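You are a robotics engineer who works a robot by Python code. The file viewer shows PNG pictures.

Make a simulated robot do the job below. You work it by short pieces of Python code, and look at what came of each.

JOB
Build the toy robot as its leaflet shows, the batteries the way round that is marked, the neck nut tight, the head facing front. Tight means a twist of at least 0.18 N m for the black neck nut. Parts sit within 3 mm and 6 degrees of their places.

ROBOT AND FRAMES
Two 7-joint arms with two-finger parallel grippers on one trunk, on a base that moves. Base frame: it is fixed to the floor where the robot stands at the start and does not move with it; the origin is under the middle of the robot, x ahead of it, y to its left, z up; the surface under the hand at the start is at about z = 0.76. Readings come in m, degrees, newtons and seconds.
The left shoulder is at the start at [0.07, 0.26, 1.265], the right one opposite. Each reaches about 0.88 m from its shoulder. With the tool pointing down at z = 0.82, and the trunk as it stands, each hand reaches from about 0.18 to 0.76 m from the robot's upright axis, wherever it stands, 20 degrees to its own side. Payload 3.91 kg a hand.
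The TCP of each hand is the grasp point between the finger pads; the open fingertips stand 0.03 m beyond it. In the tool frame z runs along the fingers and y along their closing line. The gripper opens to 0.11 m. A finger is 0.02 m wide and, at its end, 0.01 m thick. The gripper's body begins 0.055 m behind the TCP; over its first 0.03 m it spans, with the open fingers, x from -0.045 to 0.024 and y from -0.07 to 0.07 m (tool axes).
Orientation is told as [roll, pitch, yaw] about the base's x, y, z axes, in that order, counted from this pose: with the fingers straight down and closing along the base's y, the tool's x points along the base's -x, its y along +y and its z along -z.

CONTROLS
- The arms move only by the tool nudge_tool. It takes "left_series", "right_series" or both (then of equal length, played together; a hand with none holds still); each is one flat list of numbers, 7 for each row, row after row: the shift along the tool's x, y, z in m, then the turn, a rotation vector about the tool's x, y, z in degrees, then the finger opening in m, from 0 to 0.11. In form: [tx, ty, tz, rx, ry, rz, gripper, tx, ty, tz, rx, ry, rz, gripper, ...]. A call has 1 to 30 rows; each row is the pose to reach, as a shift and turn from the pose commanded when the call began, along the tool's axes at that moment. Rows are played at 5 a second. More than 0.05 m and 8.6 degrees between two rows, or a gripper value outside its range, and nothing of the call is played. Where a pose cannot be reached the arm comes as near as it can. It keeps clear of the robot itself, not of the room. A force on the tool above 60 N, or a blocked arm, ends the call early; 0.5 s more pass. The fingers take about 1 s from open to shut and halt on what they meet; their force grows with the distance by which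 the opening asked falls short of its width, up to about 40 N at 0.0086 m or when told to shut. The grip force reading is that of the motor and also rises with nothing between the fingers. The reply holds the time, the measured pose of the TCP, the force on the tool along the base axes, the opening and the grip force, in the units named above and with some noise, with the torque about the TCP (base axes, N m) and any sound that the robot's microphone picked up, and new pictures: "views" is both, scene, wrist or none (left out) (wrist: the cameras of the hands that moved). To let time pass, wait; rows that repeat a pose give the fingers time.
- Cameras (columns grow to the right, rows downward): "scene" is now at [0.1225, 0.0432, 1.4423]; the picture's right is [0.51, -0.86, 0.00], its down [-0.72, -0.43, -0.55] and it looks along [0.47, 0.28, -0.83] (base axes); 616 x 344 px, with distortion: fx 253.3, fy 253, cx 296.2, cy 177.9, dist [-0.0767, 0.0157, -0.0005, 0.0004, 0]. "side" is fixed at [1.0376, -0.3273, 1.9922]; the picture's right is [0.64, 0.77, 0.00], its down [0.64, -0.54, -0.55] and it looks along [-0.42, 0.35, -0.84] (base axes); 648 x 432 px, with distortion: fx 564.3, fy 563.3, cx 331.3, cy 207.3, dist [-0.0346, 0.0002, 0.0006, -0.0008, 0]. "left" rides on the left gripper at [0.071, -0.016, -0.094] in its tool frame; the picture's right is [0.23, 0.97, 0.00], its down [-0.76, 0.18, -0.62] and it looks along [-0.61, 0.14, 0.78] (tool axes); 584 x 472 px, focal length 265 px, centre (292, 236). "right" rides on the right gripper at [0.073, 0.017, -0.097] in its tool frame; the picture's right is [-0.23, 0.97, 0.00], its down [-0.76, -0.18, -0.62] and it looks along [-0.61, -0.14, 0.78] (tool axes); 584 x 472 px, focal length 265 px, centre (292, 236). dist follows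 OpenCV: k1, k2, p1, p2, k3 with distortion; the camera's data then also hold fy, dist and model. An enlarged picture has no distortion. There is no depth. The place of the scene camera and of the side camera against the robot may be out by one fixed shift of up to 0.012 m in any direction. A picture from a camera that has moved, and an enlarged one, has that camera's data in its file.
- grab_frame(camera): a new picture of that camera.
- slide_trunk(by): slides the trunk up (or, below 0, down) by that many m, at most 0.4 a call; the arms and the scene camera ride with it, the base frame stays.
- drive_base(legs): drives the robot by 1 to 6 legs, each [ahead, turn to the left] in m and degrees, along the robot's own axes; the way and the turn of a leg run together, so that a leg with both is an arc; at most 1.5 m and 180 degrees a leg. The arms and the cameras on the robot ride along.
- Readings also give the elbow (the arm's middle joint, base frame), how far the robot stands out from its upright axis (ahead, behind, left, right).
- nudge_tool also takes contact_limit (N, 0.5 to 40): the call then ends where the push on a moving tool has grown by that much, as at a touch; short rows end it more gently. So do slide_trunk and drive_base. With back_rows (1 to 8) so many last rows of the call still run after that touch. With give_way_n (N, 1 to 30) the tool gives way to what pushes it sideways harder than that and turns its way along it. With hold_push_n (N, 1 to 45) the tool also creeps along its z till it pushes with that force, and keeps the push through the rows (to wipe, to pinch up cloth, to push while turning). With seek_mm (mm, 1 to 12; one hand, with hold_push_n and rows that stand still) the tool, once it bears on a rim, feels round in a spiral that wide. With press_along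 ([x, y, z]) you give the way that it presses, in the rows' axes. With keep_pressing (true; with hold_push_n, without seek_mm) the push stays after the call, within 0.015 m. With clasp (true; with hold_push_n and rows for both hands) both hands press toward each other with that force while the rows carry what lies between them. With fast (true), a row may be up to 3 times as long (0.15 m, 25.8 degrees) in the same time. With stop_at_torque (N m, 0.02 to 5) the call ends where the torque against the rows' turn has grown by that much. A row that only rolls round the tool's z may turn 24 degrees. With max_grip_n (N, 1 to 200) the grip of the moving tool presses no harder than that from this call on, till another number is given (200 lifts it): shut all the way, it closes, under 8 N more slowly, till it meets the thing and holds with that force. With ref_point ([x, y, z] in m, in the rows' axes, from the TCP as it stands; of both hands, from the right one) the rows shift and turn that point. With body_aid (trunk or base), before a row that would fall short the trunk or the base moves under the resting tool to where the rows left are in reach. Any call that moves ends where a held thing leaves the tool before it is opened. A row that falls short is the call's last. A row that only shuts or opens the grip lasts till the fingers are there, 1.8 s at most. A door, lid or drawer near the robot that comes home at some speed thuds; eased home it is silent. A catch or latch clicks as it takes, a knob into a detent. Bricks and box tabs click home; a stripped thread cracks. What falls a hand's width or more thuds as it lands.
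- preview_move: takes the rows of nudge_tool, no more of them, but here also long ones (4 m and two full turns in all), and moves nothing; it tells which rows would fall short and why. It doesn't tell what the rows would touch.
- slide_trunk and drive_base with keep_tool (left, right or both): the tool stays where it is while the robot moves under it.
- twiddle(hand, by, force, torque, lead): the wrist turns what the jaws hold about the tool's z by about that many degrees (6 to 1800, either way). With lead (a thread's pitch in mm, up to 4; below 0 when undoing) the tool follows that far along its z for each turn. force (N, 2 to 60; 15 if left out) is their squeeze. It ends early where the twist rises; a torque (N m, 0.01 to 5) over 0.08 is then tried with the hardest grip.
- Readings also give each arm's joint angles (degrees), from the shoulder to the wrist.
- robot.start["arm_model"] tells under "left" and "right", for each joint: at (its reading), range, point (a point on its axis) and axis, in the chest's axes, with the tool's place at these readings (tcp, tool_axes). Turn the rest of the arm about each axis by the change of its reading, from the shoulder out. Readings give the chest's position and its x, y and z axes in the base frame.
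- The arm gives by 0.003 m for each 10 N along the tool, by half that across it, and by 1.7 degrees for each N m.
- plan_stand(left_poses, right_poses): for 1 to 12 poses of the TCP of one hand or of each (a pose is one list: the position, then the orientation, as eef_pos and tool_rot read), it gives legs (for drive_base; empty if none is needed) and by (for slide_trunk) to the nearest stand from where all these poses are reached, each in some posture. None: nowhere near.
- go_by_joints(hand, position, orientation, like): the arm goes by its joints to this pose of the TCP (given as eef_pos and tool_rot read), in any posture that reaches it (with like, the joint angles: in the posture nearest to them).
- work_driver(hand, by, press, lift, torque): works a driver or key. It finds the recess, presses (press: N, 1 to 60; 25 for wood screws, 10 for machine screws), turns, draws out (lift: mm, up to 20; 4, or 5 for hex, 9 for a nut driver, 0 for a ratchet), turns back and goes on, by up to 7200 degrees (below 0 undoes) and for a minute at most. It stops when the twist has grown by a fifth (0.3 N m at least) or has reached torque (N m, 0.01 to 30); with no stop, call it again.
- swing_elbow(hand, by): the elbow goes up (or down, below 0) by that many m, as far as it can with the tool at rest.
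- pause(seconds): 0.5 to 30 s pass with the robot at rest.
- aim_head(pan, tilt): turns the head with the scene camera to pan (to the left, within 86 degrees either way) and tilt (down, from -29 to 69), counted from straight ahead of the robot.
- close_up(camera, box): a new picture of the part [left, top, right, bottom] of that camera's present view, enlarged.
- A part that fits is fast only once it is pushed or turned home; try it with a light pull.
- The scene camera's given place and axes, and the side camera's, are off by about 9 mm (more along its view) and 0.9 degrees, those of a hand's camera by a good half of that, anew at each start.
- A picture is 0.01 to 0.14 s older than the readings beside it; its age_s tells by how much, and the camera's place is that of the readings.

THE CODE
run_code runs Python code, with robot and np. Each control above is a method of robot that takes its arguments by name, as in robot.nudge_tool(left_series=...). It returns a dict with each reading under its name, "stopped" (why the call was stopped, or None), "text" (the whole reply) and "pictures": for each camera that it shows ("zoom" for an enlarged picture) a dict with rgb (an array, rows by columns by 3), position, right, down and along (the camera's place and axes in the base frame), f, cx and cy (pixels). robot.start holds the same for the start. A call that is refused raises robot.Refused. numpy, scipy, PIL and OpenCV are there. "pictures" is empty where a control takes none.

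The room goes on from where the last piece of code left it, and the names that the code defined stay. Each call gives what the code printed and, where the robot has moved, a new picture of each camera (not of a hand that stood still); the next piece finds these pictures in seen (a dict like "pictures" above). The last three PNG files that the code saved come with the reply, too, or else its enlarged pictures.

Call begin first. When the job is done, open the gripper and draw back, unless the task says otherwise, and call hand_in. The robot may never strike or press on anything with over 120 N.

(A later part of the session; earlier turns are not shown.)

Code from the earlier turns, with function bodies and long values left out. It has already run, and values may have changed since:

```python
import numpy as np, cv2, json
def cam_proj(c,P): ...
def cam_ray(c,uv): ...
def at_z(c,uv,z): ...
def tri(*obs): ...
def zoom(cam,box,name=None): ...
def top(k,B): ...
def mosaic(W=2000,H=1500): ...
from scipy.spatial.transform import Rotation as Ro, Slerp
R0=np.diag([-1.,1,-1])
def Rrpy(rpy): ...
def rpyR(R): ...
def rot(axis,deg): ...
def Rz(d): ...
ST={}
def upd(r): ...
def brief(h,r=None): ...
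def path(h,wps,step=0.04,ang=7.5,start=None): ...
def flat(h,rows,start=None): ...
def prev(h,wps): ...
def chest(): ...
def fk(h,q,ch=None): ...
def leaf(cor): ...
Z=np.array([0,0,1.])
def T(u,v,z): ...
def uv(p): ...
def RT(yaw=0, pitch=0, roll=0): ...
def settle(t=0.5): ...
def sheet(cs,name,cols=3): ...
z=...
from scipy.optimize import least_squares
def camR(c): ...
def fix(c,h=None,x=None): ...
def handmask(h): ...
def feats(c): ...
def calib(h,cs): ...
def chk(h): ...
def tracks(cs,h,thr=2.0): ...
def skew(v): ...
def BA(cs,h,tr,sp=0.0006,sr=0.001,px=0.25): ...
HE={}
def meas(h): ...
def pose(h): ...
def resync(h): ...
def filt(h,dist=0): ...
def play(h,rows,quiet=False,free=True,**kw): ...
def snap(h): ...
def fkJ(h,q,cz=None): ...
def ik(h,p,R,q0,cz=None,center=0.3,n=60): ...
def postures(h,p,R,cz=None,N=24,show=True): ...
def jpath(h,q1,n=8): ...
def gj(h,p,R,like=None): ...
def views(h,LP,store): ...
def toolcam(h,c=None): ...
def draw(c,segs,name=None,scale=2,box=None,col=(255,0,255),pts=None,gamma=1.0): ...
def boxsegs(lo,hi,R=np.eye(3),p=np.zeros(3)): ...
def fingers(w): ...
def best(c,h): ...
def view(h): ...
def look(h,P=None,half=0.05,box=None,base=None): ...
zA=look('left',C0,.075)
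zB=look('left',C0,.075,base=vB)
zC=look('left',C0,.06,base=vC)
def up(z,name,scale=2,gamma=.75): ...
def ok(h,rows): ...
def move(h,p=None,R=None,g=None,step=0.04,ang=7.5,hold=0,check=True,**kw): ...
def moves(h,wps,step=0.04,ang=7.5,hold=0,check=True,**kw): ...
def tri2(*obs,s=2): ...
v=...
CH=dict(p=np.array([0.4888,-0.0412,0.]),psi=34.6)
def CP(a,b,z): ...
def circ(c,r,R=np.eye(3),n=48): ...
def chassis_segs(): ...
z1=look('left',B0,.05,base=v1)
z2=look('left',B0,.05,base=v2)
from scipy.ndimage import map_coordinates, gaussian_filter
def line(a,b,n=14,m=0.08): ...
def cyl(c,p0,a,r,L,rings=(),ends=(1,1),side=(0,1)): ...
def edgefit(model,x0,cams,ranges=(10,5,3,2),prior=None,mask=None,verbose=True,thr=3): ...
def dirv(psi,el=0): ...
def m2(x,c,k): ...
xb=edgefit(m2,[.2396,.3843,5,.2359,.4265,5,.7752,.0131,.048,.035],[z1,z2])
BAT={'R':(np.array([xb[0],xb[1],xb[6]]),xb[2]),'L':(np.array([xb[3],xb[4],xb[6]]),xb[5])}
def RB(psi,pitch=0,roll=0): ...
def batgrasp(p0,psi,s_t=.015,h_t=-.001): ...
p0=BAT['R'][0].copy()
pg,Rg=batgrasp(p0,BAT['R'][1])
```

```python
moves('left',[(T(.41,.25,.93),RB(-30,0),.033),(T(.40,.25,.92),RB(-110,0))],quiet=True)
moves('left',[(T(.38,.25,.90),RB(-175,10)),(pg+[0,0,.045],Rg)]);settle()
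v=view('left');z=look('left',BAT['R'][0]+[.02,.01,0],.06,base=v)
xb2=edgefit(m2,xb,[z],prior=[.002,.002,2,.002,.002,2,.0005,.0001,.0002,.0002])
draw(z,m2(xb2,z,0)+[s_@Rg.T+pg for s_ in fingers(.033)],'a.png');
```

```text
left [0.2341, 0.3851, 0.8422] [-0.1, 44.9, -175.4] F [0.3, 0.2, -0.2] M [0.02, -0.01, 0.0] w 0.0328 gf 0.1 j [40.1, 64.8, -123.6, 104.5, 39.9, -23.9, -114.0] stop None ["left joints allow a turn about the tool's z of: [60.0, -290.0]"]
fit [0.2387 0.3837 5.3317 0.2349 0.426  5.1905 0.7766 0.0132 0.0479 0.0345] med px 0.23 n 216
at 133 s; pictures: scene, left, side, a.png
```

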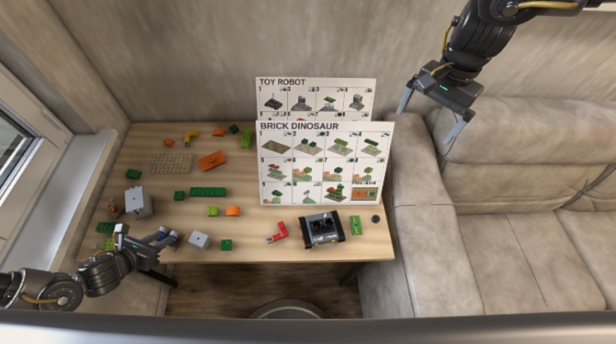

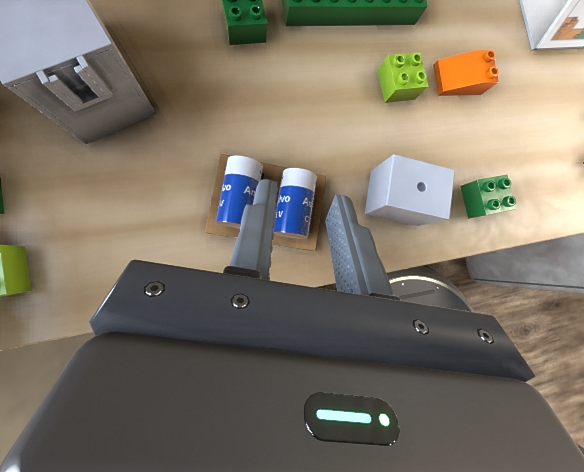

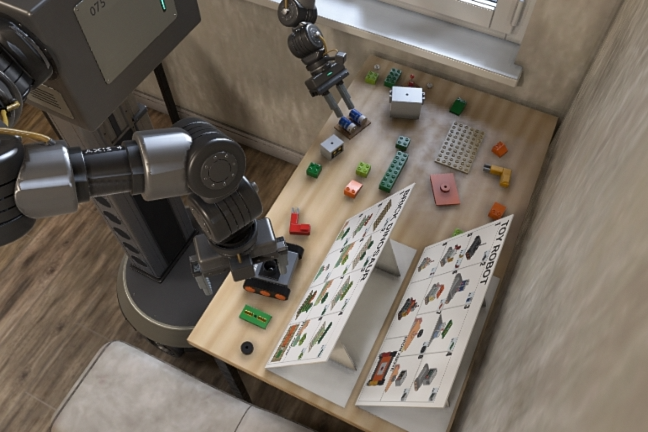

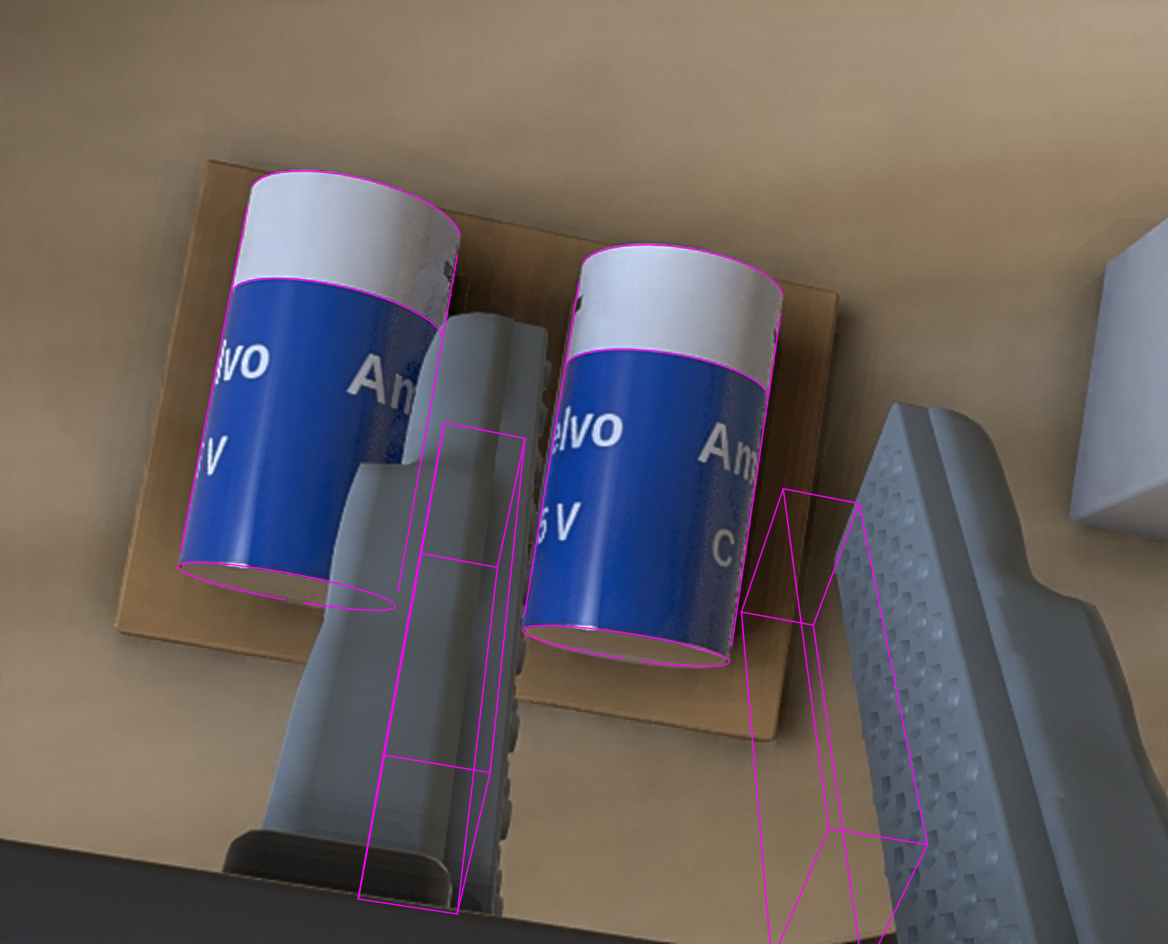

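```python
def rel(h,v,p,R):
    pt,Rt=v['tool'];pc,Rc=pose(h);D=Rc@Rt.T
    return pc+D@(np.array(p)-pt),D@R
pg,Rg=batgrasp(np.array([xb2[0],xb2[1],.7765]),5.1)
p,R=rel('left',v,pg,Rg)
move('left',p,R,step=.006,contact_limit=4);settle()
v=view('left');z=look('left',BAT['R'][0]+[.02,.01,0],.045,base=v)
xb3=edgefit(m2,xb2,[z],prior=[.002,.002,2,.002,.002,2,.0005,.0001,.0002,.0002])
pt,Rt=v['tool'];print(Rt.T@(np.array([xb3[0],xb3[1],xb3[6]])-pt),Rt.T@dirv(xb3[2]))
draw(z,m2(xb3,z,0)+[s_@Rt.T+pt for s_ in fingers(.033)],'a.png');
```

```text
left [0.2342, 0.3834, 0.7973] [0.1, 45.0, -174.7] F [-0.3, -0.6, 0.0] M [-0.01, -0.01, -0.03] w 0.0328 gf 0.1 j [35.2, 59.0, -122.2, 95.1, 42.2, -22.2, -110.7] stop None ["left joints allow a turn about the tool's z of: [70.0, -300.0]"]
fit [0.2394 0.3855 5.0864 0.2358 0.4277 5.0286 0.7769 0.0133 0.0479 0.0345] med px 0.21 n 231
[-0.0098 -0.002   0.0188] [0.7072 0.0023 0.707 ]
at 135 s; pictures: scene, left, side, a.png
```

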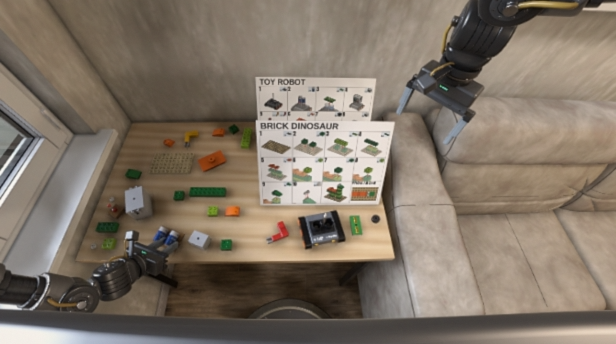

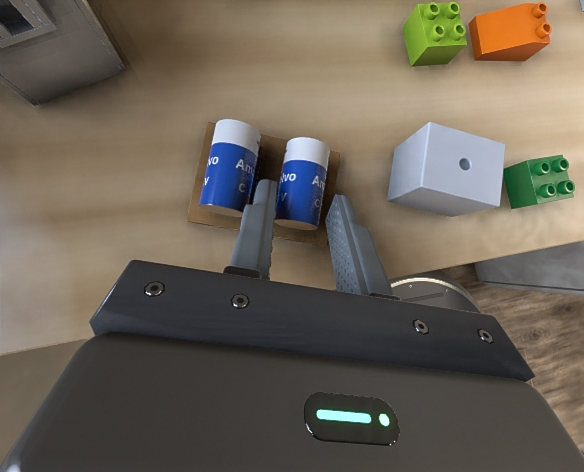

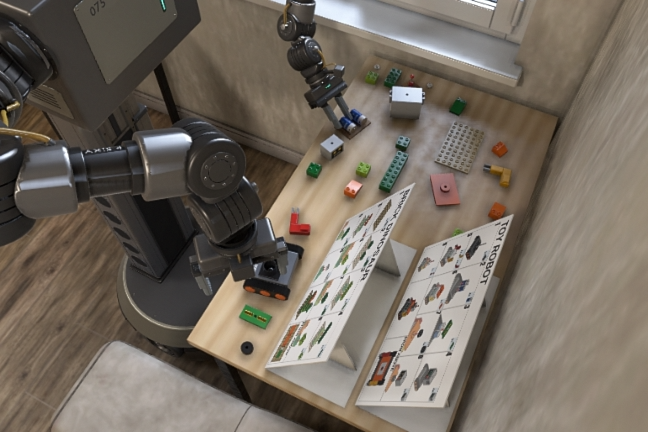

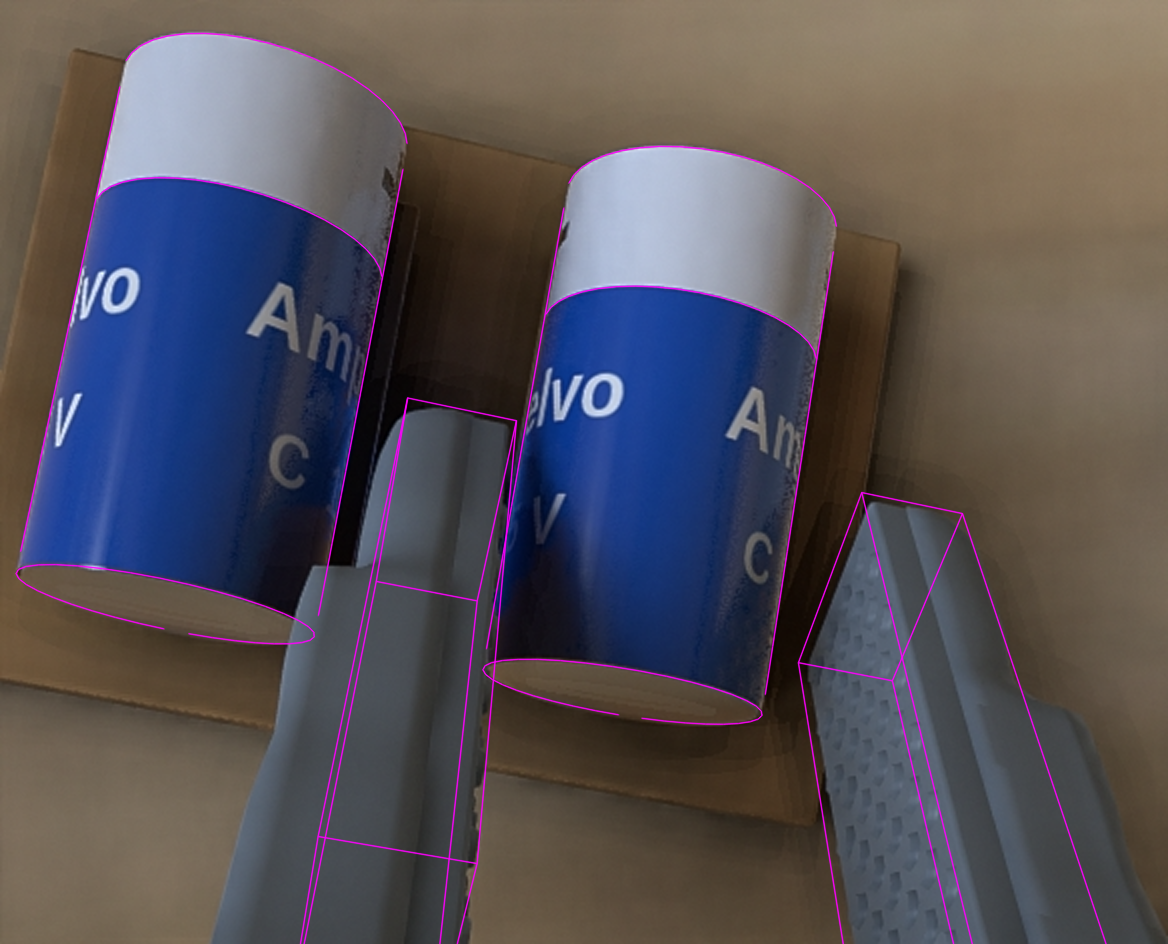

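```python
def trel(h,d=(0,0,0),rv=(0,0,0),**kw):
    p,R=pose(h);return move(h,p+R@np.array(d,float),R@Ro.from_rotvec(np.radians(rv)).as_matrix(),**kw)
def wrel(h,d,**kw):
    p,R=pose(h);return move(h,p+np.array(d,float),R,**kw)
def batcheck():
    global xb3
    v=view('left');z=look('left',BAT['R'][0]+[.02,.01,0],.045,base=v)
    xb3=edgefit(m2,xb3,[z],ranges=(14,7,3,2),prior=[.002,.002,2,.002,.002,2,.0005,.0001,.0002,.0002],verbose=False)
    pt,Rt=v['tool'];print('in tool',Rt.T@(np.array([xb3[0],xb3[1],xb3[6]])-pt),Rt.T@dirv(xb3[2]))
trel('left',(0,-.002,0),check=False);batcheck();settle(1);batcheck()
```

```text
left [0.2321, 0.3839, 0.797] [0.0, 45.0, -174.7] F [-0.2, -0.1, -0.4] M [-0.03, -0.01, 0.0] w 0.0328 gf 0.0 j [35.2, 59.2, -122.2, 94.9, 42.1, -21.9, -110.6] stop None ["left joints allow a turn about the tool's z of: [70.0, -300.0]"]
in tool [-0.0093  0.0001  0.019 ] [0.7075 0.0034 0.7067]
in tool [-0.0093  0.0001  0.019 ] [0.7075 0.0031 0.7067]
at 137 s; pictures: scene, side, 234_zoom.png, 237_zoom.png
```

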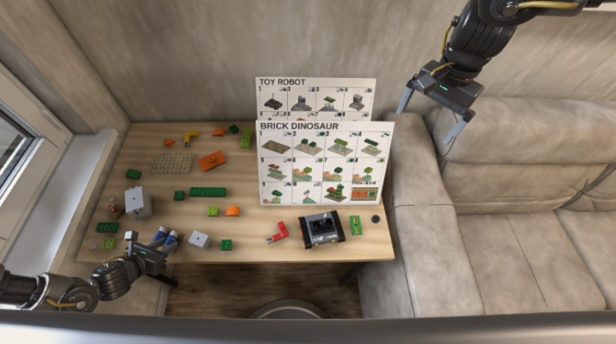

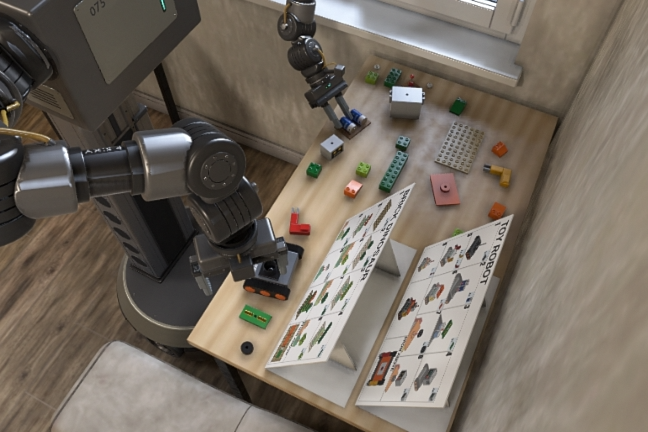

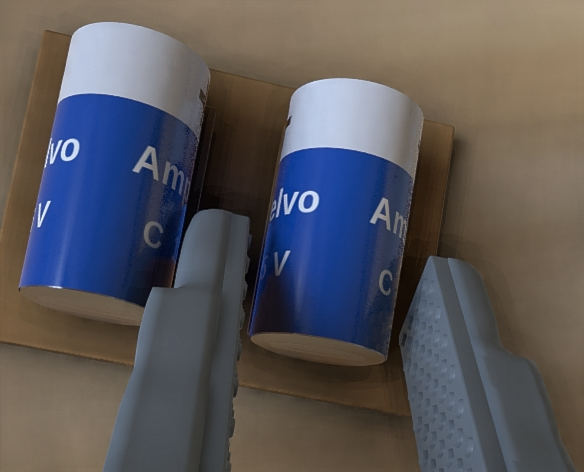

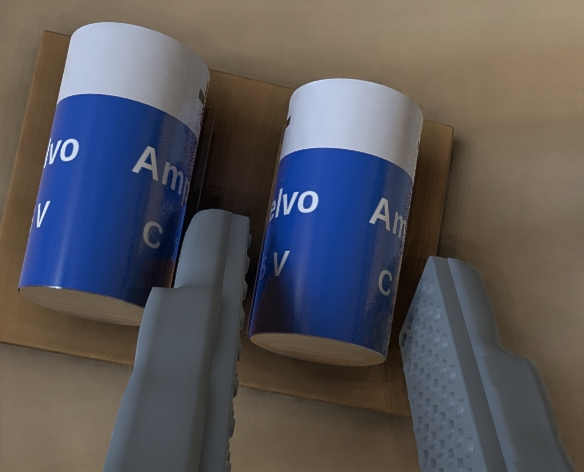

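```python
def grip(h,g,**kw):
    p,R=pose(h);return play(h,[(p,R,g)]*3,free=False,**kw)
grip('left',0.0,max_grip_n=35)
wrel('left',(0,0,.03),step=.008,check=False,quiet=True);wrel('left',(0,0,.07),step=.02);settle()
def tcam(z,h):
    o,R=HE[h];d=dict(z);d.update(position=o,right=R[:,0],down=R[:,1],along=R[:,2]);return d
def heldbat(x,c,k):
    a=np.array([np.cos(np.radians(x[3])),np.radians(x[4]),np.sin(np.radians(x[3]))])
    return cyl(c,x[:3],a,.0131,.0476,rings=[BAND],ends=(2,1),side=(.45,1))
BAND=.0343
def fitheld(x0):
    pt,Rt=pose('left');z=tcam(look('left',pt+Rt@np.array([.008,0,.036]),.04),'left')
    x=edgefit(heldbat,x0,[z],ranges=(14,7,3,2));draw(z,heldbat(x,z,0),'a.png');return x
xh=fitheld([-.0093,0,.019,45,0])
```

```text
left [0.2323, 0.3838, 0.7969] [0.1, 45.0, -174.7] F [-0.24, -0.01, 0.14] M [0.02, -0.01, 0.0] w 0.0246 gf 31.2 j [35.2, 59.1, -122.2, 94.9, 42.1, -21.8, -110.5] stop None ["left joints allow a turn about the tool's z of: [70.0, -300.0]"]
left [0.232, 0.3836, 0.8976] [0.1, 44.9, -174.7] F [0.0, 0.1, -0.6] M [-0.06, 0.02, -0.01] w 0.0246 gf 31.1 j [42.5, 72.5, -120.2, 116.1, 35.4, -27.1, -117.7] stop None ["left joints allow a turn about the tool's z of: [50.0, -290.0]"]
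fit [-0.0083  0.0001  0.0178 45.7822 -0.2337] med px 0.32 n 107
at 141 s; pictures: scene, left, side, a.png
```

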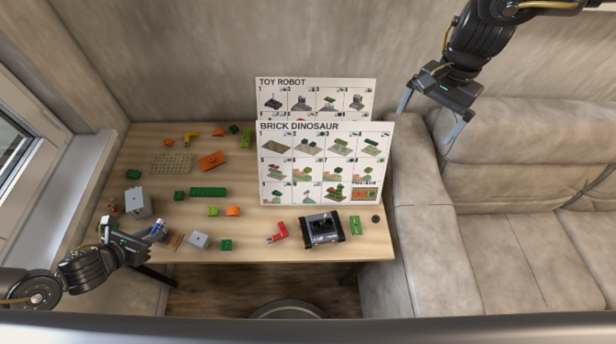

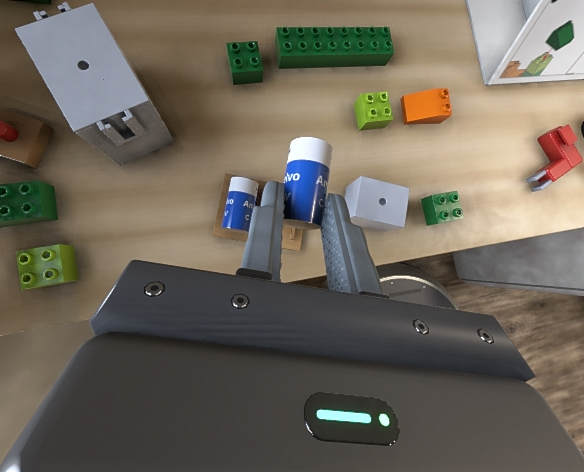

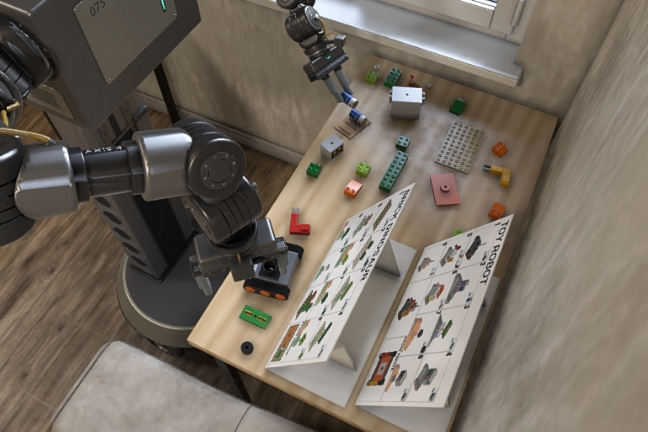

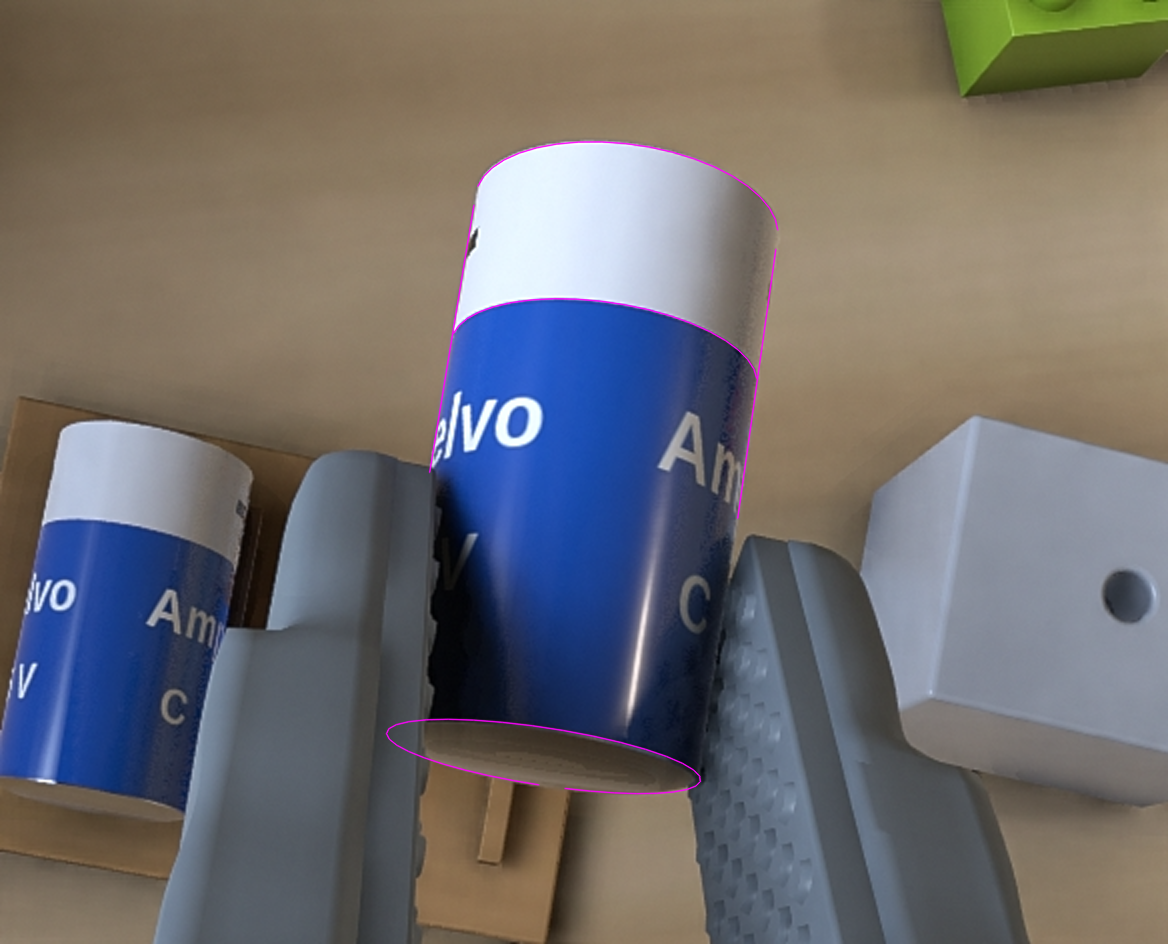

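```python
def obspose(h,target,psi,pitch,dist,px=(300,130),roll=0):
    R=RB(psi,pitch,roll);o,Rc=HE[h];d=R@Rc@np.array([(px[0]-292)/265.2,(px[1]-236)/265.2,1]);d/=np.linalg.norm(d)
    return np.array(target)-d*dist-R@o,R
for psi,pt_ in ((10,-35),(35,-35),(60,-35),(80,-35),(125,-35)):
    p,R=obspose('right',CP(0,-.01,.84),psi,pt_,.27);print(psi,uv(p));postures('right',p,R,N=16)
print(ST['right_joint angles'])
```

```text
10 [ 0.3409 -0.2351  0.9676]
   [  27.   21.  -80.  129.  -12. -114.  103.] mg 1 elbow uvz [ 0.23 -0.51  1.06] j5 [ 0.25 -0.28  1.11]
   [  10.   14.  -55.  128.  -41. -115.  106.] mg 0 elbow uvz [ 0.14 -0.47  1.01] j5 [ 0.25 -0.28  1.11]
35 [ 0.3419 -0.2736  0.9676]
   [ 15.  33. -63. 136. -21. -92.  79.] mg 8 elbow uvz [ 0.16 -0.58  1.06] j5 [ 0.24 -0.37  1.11]
   [ -8.  12. -23. 136. -56. -90.  71.] mg 8 elbow uvz [ 0.04 -0.46  1.  ] j5 [ 0.23 -0.37  1.11]
60 [ 0.3591 -0.3081  0.9676]
   [ 52.  48. -97. 135. -31. -61.  96.] mg 9 elbow uvz [ 0.27 -0.66  1.2 ] j5 [ 0.3  -0.44  1.16]
   [ 33.  46. -69. 135. -52. -60.  98.] mg 9 elbow uvz [ 0.22 -0.65  1.15] j5 [ 0.3  -0.43  1.16]
   [-11.  -4. -20. 135.  61. -95. -81.] mg 9 elbow uvz [ 0.02 -0.36  1.  ] j5 [ 0.22 -0.31  1.11]
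80 [ 0.3824 -0.3284  0.9676]
   [ 45.  54. -79. 128. -41. -36.  76.] mg 16 elbow uvz [ 0.23 -0.69  1.21] j5 [ 0.33 -0.48  1.17]
   [  -3.   -6.   -5.  128.   59. -114. -106.] mg 1 elbow uvz [ 0.08 -0.35  1.  ] j5 [ 0.28 -0.35  1.11]
125 [ 0.4498 -0.3384  0.9676]
   [ 59.  44. -79.  99. -61.   6.  35.] mg 23 elbow uvz [ 0.31 -0.65  1.23] j5 [ 0.47 -0.49  1.19]
   [ 95.  -9. 147.  98.  68.   3.  83.] mg 0 elbow uvz [ 0.44 -0.36  1.38] j5 [ 0.47 -0.49  1.19]
[120.2, 34.2, -123.7, 104.4, -68.9, 20.5, -158.2]
at 141 s; pictures: none, as the robot has not moved
```

```python
pO,RO=obspose('right',CP(0,-.01,.84),70,-25,.31,px=(300,165));print(uv(pO))
o=postures('right',pO,RO,N=12)
moves('right',[(T(.40,-.44,1.12),RB(-100,0))],quiet=True)
moves('right',[(T(.38,-.42,1.08),RB(-200,0))],quiet=False)
moves('right',[(T(.36,-.38,1.03),RB(-290,-10)),(pO,RO)]);settle()
print(uv(ST['right_elbow']))
```

```text
[ 0.3437 -0.333   0.9855]
   [  68.   46. -104.  138.  -55.  -47.  117.] mg 6 elbow uvz [ 0.32 -0.65  1.26] j5 [ 0.32 -0.42  1.22]
   [  -5.   12.  -27.  138.   51. -110.  -63.] mg 5 elbow uvz [ 0.05 -0.46  1.  ] j5 [ 0.23 -0.36  1.12]
right [0.5221, -0.2211, 1.0804] [0.3, -0.1, 160.1] F [-0.3, 0.0, -0.2] M [-0.01, 0.03, 0.02] w 0.1101 gf 0.1 j [105.0, 40.6, -121.3, 133.3, -66.7, -5.6, 41.1] stop None ["right joints allow a turn about the tool's z of: [130.0, -210.0]"]
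right [0.4518, -0.1614, 0.987] [0.1, -24.8, 69.9] F [-0.4, -0.4, -1.3] M [-0.03, -0.01, 0.0] w 0.1101 gf 0.0 j [77.7, 43.3, -119.6, 137.7, -42.1, -48.0, 115.3] stop None ["right joints allow a turn about the tool's z of: [60.0, -290.0]"]
[ 0.3378 -0.6463  1.3066]
at 151 s; pictures: scene, right, side
```

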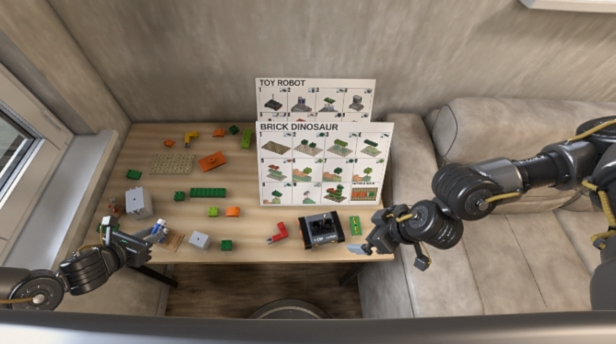

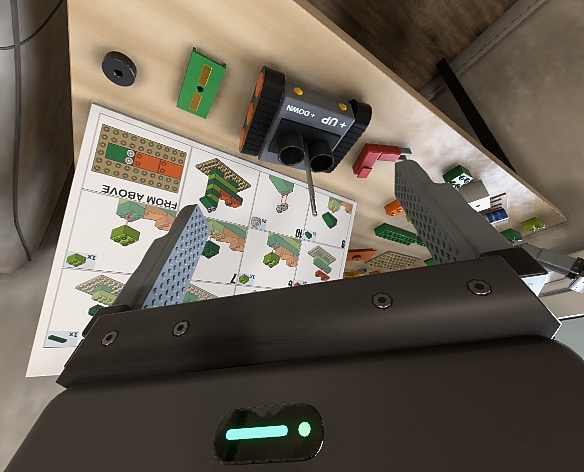

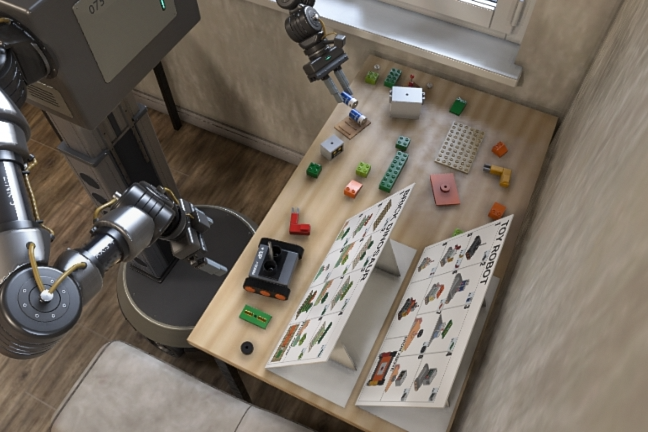

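```python
def bataxis(x): 
    a=np.array([np.cos(np.radians(x[3])),np.radians(x[4]),np.sin(np.radians(x[3]))]);return a/np.linalg.norm(a)
def batplace(x,bottom,psi):
    a=bataxis(x);R=RB(psi,-45);w=R@a;k=np.cross(w,-Z);R=Ro.from_rotvec(k).as_matrix()@R
    return np.array(bottom)-R@(x[:3]+a*.0476),R
xh=np.array([-.0088,0,.0184,45.4,0])
pp,Rp=batplace(xh,CP(0,-.0198,.92),CH['psi']-90);print(uv(pp),rpyR(Rp))
moves('left',[(T(.40,.20,.96),RB(-150,20)),(T(.40,.05,.99),RB(-90,-20)),(T(.41,-.10,.99),Rp)],step=.03,ang=6)
move('left',pp,Rp,step=.02);settle()
```

```text
[ 0.4267 -0.2428  0.9745] [  0.  -44.6 -55.4]
left [0.4141, 0.0811, 0.9891] [-0.3, -44.6, -55.0] F [-0.6, 0.8, 0.0] M [0.02, -0.01, 0.0] w 0.0246 gf 30.8 j [62.7, 36.9, -98.8, 118.4, -27.8, -22.7, 68.2] stop None ["left joints allow a turn about the tool's z of: [250.0, -110.0]"]
left [0.4891, -0.0433, 0.9753] [-0.2, -44.7, -55.1] F [0.0, 0.6, 0.0] M [0.02, -0.01, 0.01] w 0.0246 gf 30.7 j [61.5, 14.4, -97.0, 101.5, -30.7, -26.3, 73.4] stop None ["left joints allow a turn about the tool's z of: [270.0, -130.0]"]
at 159 s; pictures: scene, left, side
```

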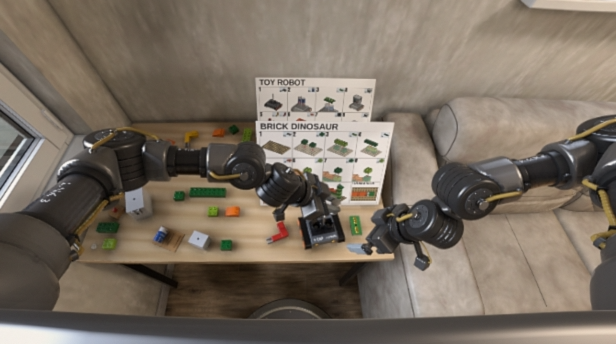

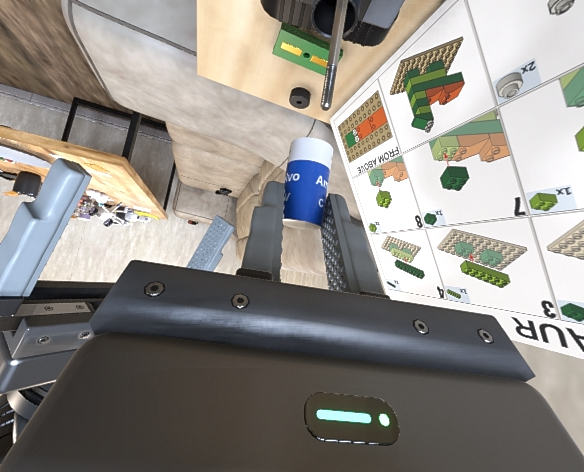

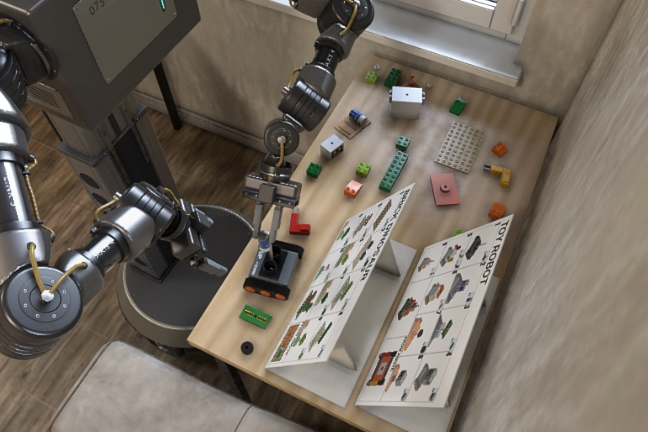

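```python
def corr(S,d,P0): 
    R=Ro.from_rotvec(np.radians(d[3:6])).as_matrix() if len(d)>3 else np.eye(3)
    return [(s_-P0)@R.T+P0+d[:3] for s_ in S]
WM=dict(b=.0198,ro=.0153,ri=.0136,zr=.8286)
def chas_edges(c,w=WM,rod=(.84,.90),wells=(-1,1),plate=True):
    S=cyl(c,CP(0,0,rod[0]),Z,.003,rod[1]-rod[0],ends=(0,0))
    for sg in wells:
        S+=cyl(c,CP(0,sg*w['b'],.806),Z,w['ro'],w['zr']-.001-.806,ends=(0,0))
        S+=[circ(CP(0,sg*w['b'],w['zr']-.0004),w['ro'],n=30)[:-1],circ(CP(0,sg*w['b'],w['zr']-.001),w['ri'],n=30)[:-1]]
    if plate:
        K=[CP(a*.024,b*.038,.8037) for a,b in((1,1),(1,-1),(-1,-1),(-1,1),(1,1))];S+=[line(K[i],K[i+1],10) for i in range(4)]
    return S
def mch(x,c,k):
    w=dict(b=x[0],ro=x[1],ri=x[2],zr=x[3]);return corr(chas_edges(c,w),x[4+3*k:7+3*k],0)
zR=look('right',CP(0,-.005,.85),.055)
xc=edgefit(mch,[.0198,.0153,.0136,.8286]+[0]*12,[zA,zB,zC,zR],ranges=(5,3,2),prior=[.001]*4+[.0005]*12)
sheet([draw(z,mch(xc,z,k),scale=1.5,gamma=.65) for k,z in enumerate([zA,zB,zC,zR])],'a.png',2)
```

```text
fit [ 0.0195  0.0155  0.0134  0.8293 -0.001   0.0013  0.0023  0.      0.
  0.0018  0.0002 -0.0002  0.0018 -0.0003 -0.0008  0.0017] med px 0.28 n 1028
at 159 s; pictures: a.png
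```

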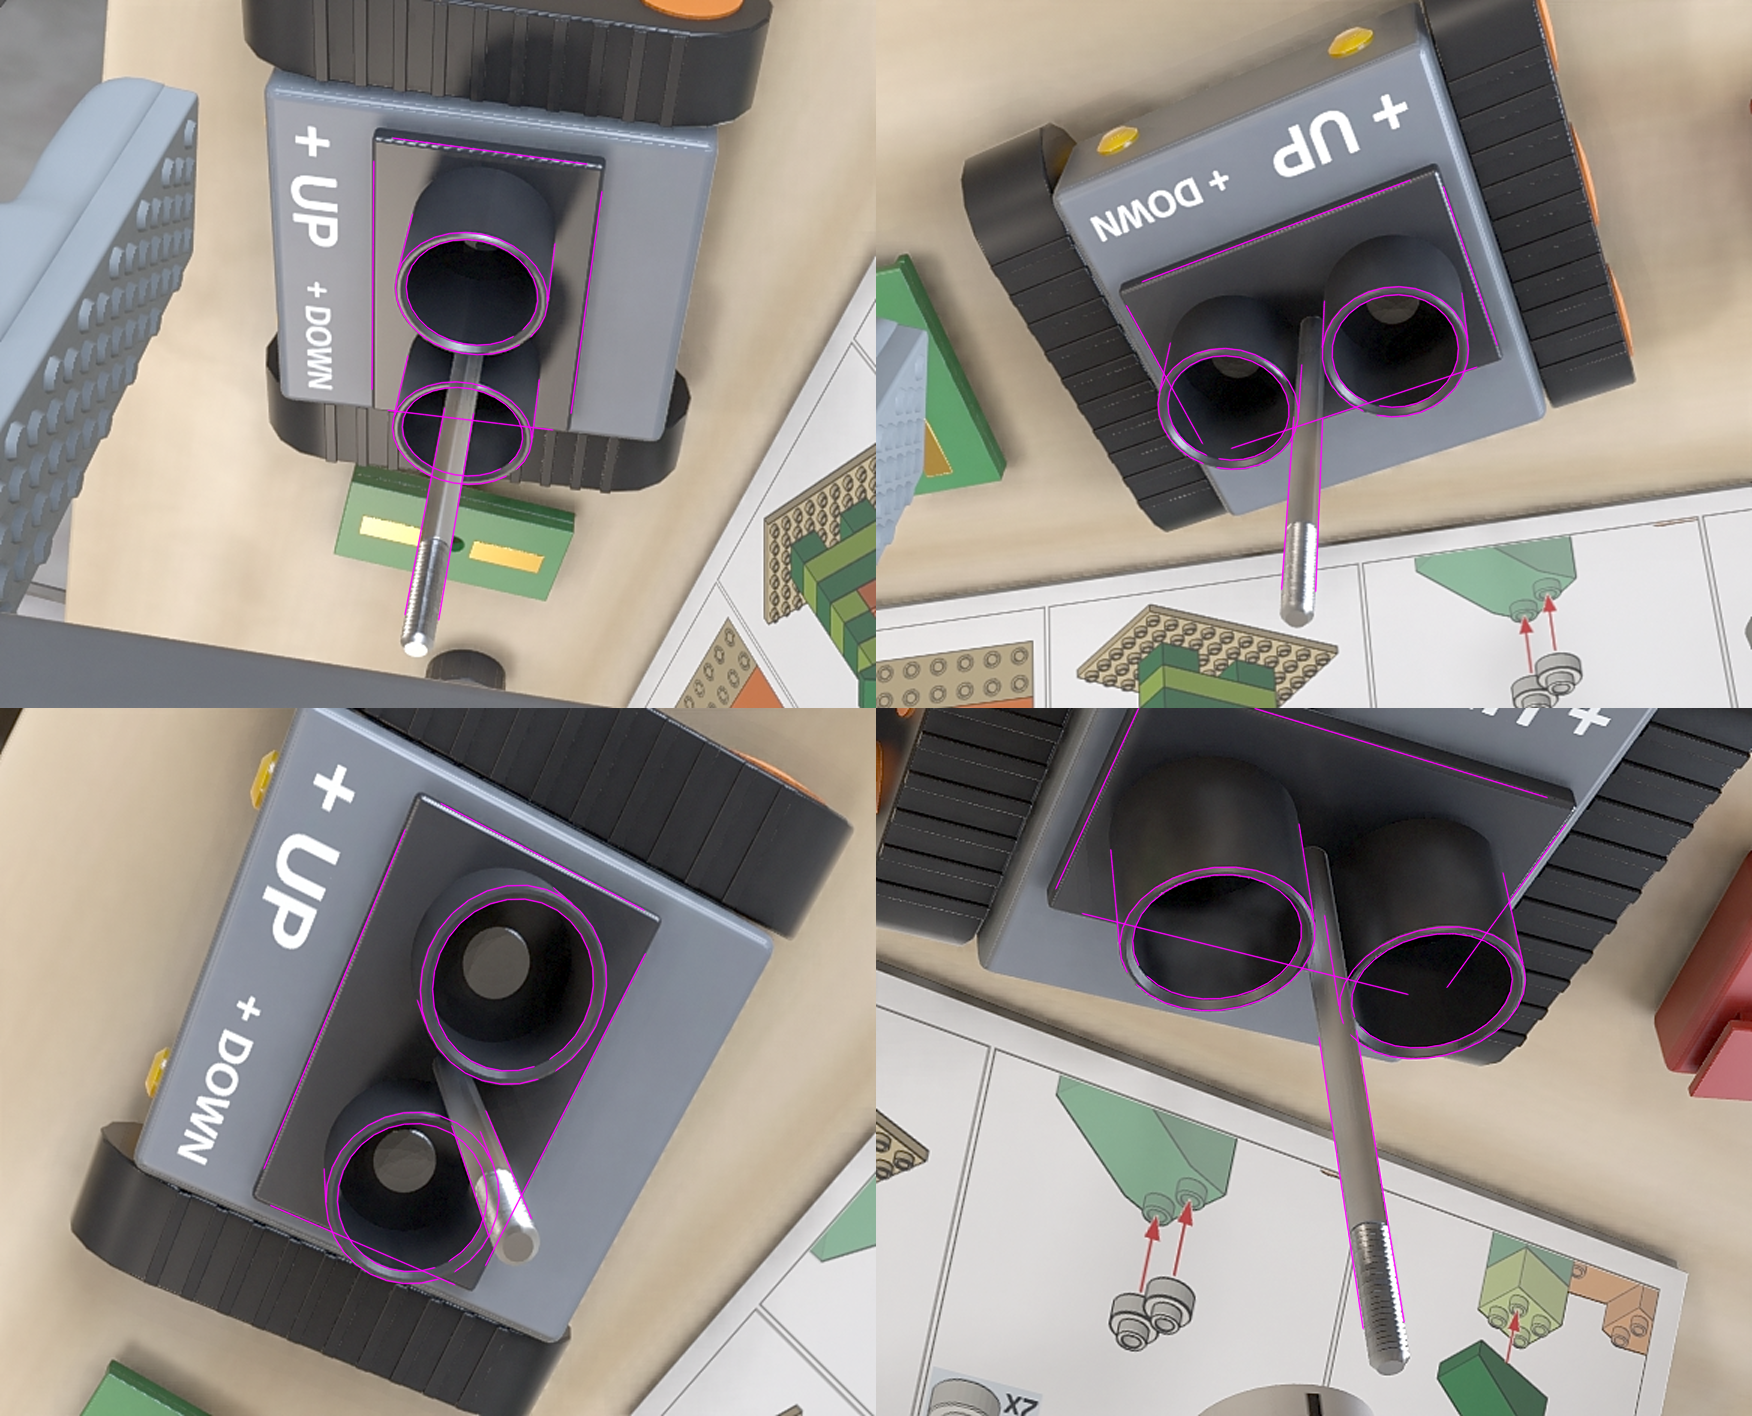

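```python
def chas_edges(c,w=None,rod=(.84,.878),wells=(-1,1),plate=True):
    w=w or WM
    S=cyl(c,CP(0,0,rod[0]),Z,.003,rod[1]-rod[0],ends=(0,0))
    for sg in wells:
        S+=cyl(c,CP(0,sg*w['b'],.806),Z,w['ro'],w['zr']-.001-.806,ends=(0,0))
        S+=[circ(CP(0,sg*w['b'],w['zr']-.0004),w['ro'],n=30)[:-1],circ(CP(0,sg*w['b'],w['zr']-.001),w['ri'],n=30)[:-1]]
    if plate:
        K=[CP(a*w['pa'],b*w['pb'],w['pz']) for a,b in((1,1),(1,-1),(-1,-1),(-1,1),(1,1))];S+=[line(K[i],K[i+1],10) for i in range(4)]
    return S
KEYS=['b','ro','ri','zr','pa','pb','pz']
def mch(x,c,k):
    w=dict(zip(KEYS,x));return corr(chas_edges(c,w),x[7+3*k:10+3*k],0)
xc=edgefit(mch,[.0197,.0156,.0135,.830,.0243,.0383,.8045]+[0]*12,[zA,zB,zC,zR],ranges=(5,3,2),prior=[.003]*7+[.0001]*12)
WM=dict(zip(KEYS,xc))
pp,Rp=batplace(xh,CP(0,-.0200,.840),CH['psi']-90)
move('left',pp,Rp,step=.006,contact_limit=3);settle()
zl=look('left',CP(0,-.01,.85),.05);zr=look('right',CP(0,-.005,.85),.055)
def bsegs(c,bot,ax=Z,band=.0133): return cyl(c,np.array(bot),np.array(ax,float),.0132,.0478,rings=[band],ends=(1,0),side=(0,.5))
sheet([draw(z,chas_edges(z)+bsegs(z,CP(0,-.02,.84)),scale=1.5,gamma=.7) for z in(zl,zr)],'a.png',2)
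```

```text
fit [ 0.0195  0.0155  0.0134  0.8301  0.0245  0.0381  0.8044 -0.0004  0.0003
 -0.      0.0006  0.0002  0.      0.0004 -0.0002 -0.      0.     -0.
  0.    ] med px 0.25 n 1039
left [0.4891, -0.0419, 0.894] [-0.1, -44.7, -55.1] F [0.7, 0.6, -1.4] M [-0.01, 0.0, 0.01] w 0.0246 gf 31.7 j [54.1, 12.9, -100.7, 89.6, -21.1, -21.2, 61.7] stop None ["left joints allow a turn about the tool's z of: [260.0, -160.0]"]
at 164 s; pictures: scene, left, side, a.png
```

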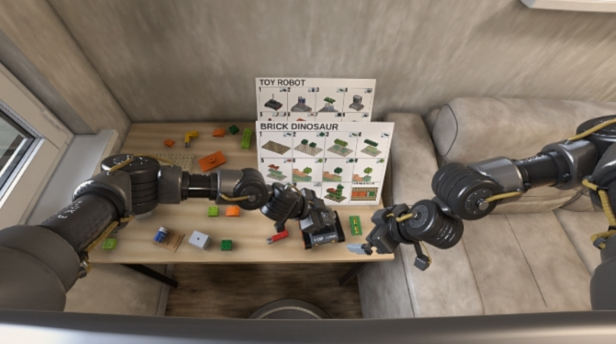

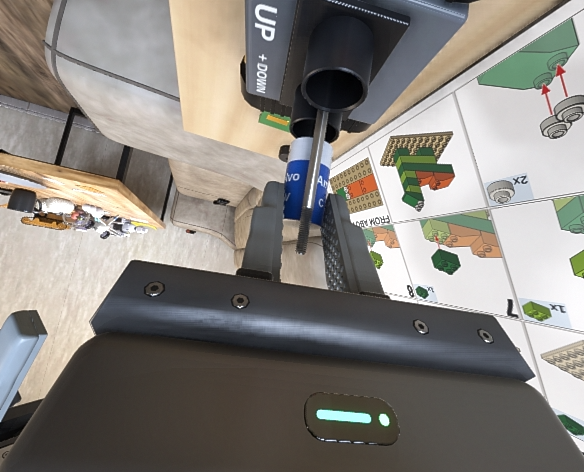

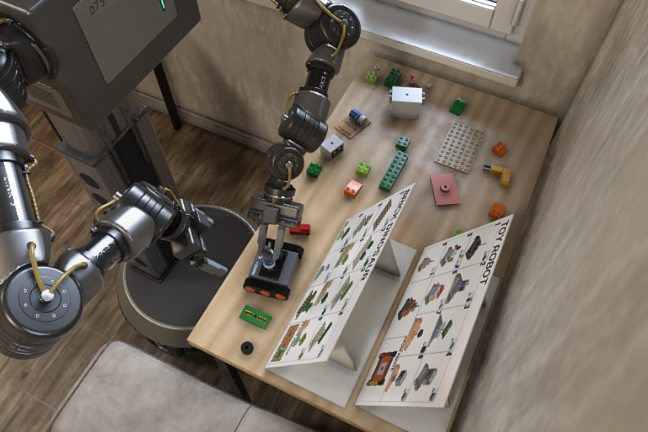

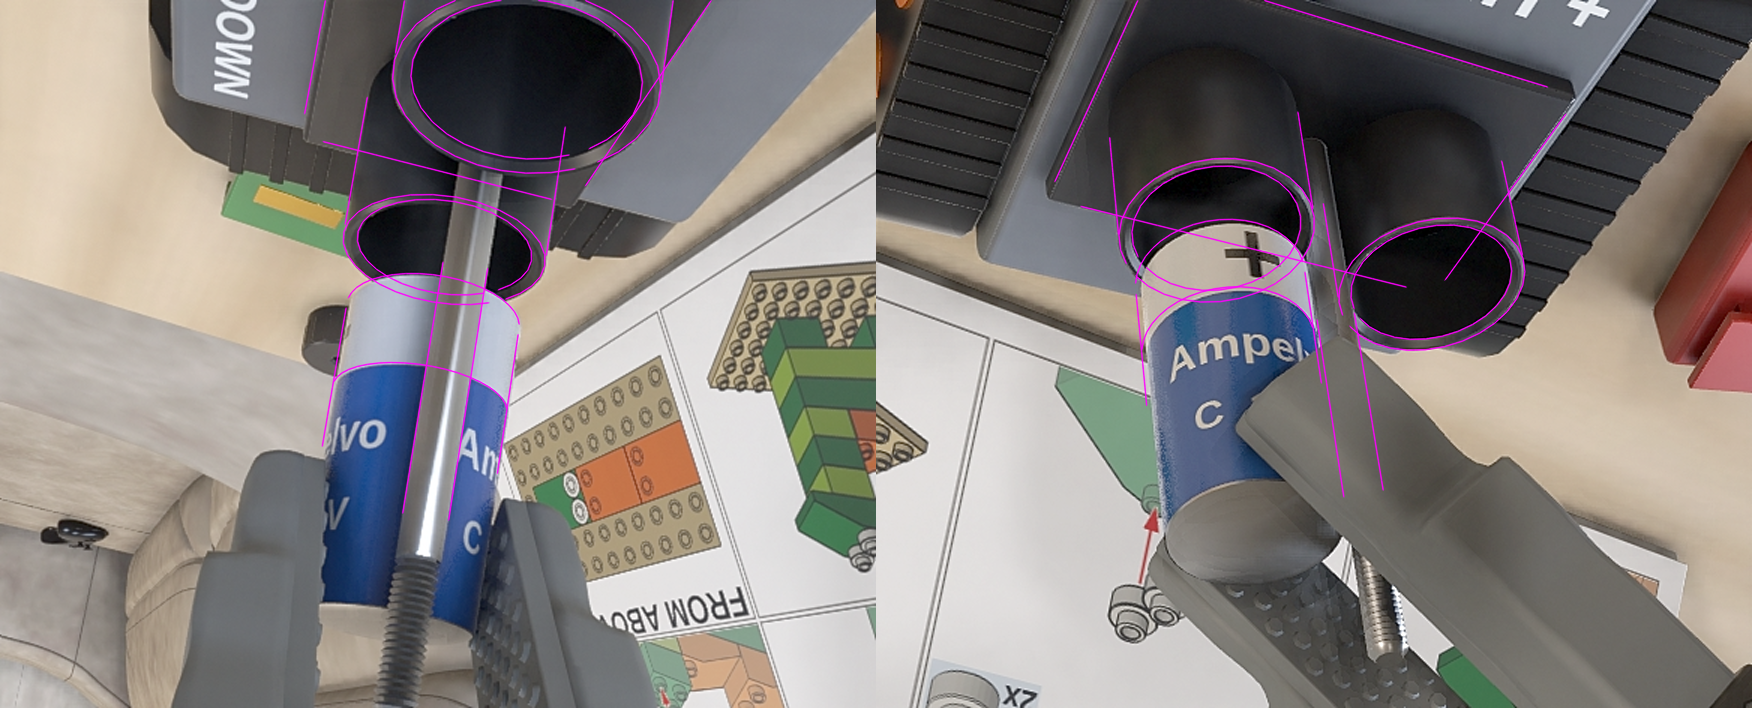

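```python
def batjoint(b,z0,band=.0133,name='a.png'):
    zl=look('left',CP(0,b,.85),.05);zr=look('right',CP(0,b*.3,.85),.055)
    def m(x,c,k):
        ax=Rz(CH['psi'])@np.array([np.radians(x[3]),np.radians(x[4]),1]);ax/=np.linalg.norm(ax)
        bot=CP(x[0],x[1],x[2])
        S=cyl(c,bot,ax,.0132,.0478,rings=[band],ends=(1,0),side=(0,.5 if k==0 else .4))
        if k==1: S.append(circ(bot+ax*.0478,.0132,n=30)[:-1])
        return corr(chas_edges(c,rod=(.84,.878) if k==0 else (.812,.835))+S,x[5+3*k:8+3*k],0)
    x=edgefit(m,[0,b,z0,0,0]+[0]*6,[zl,zr],ranges=(7,4,2),prior=[.003,.003,.003,3,3]+[.0005]*6)
    sheet([draw(z,m(x,z,k),scale=1.5,gamma=.7) for k,z in enumerate((zl,zr))],name,2);return x
x=batjoint(-.0195,.84)
```

```text
fit [ 0.0002 -0.019   0.8404 -0.0412 -0.5853  0.0008 -0.0008 -0.0003  0.0002
  0.0003 -0.0003] med px 0.29 n 578
at 164 s; pictures: a.png
```

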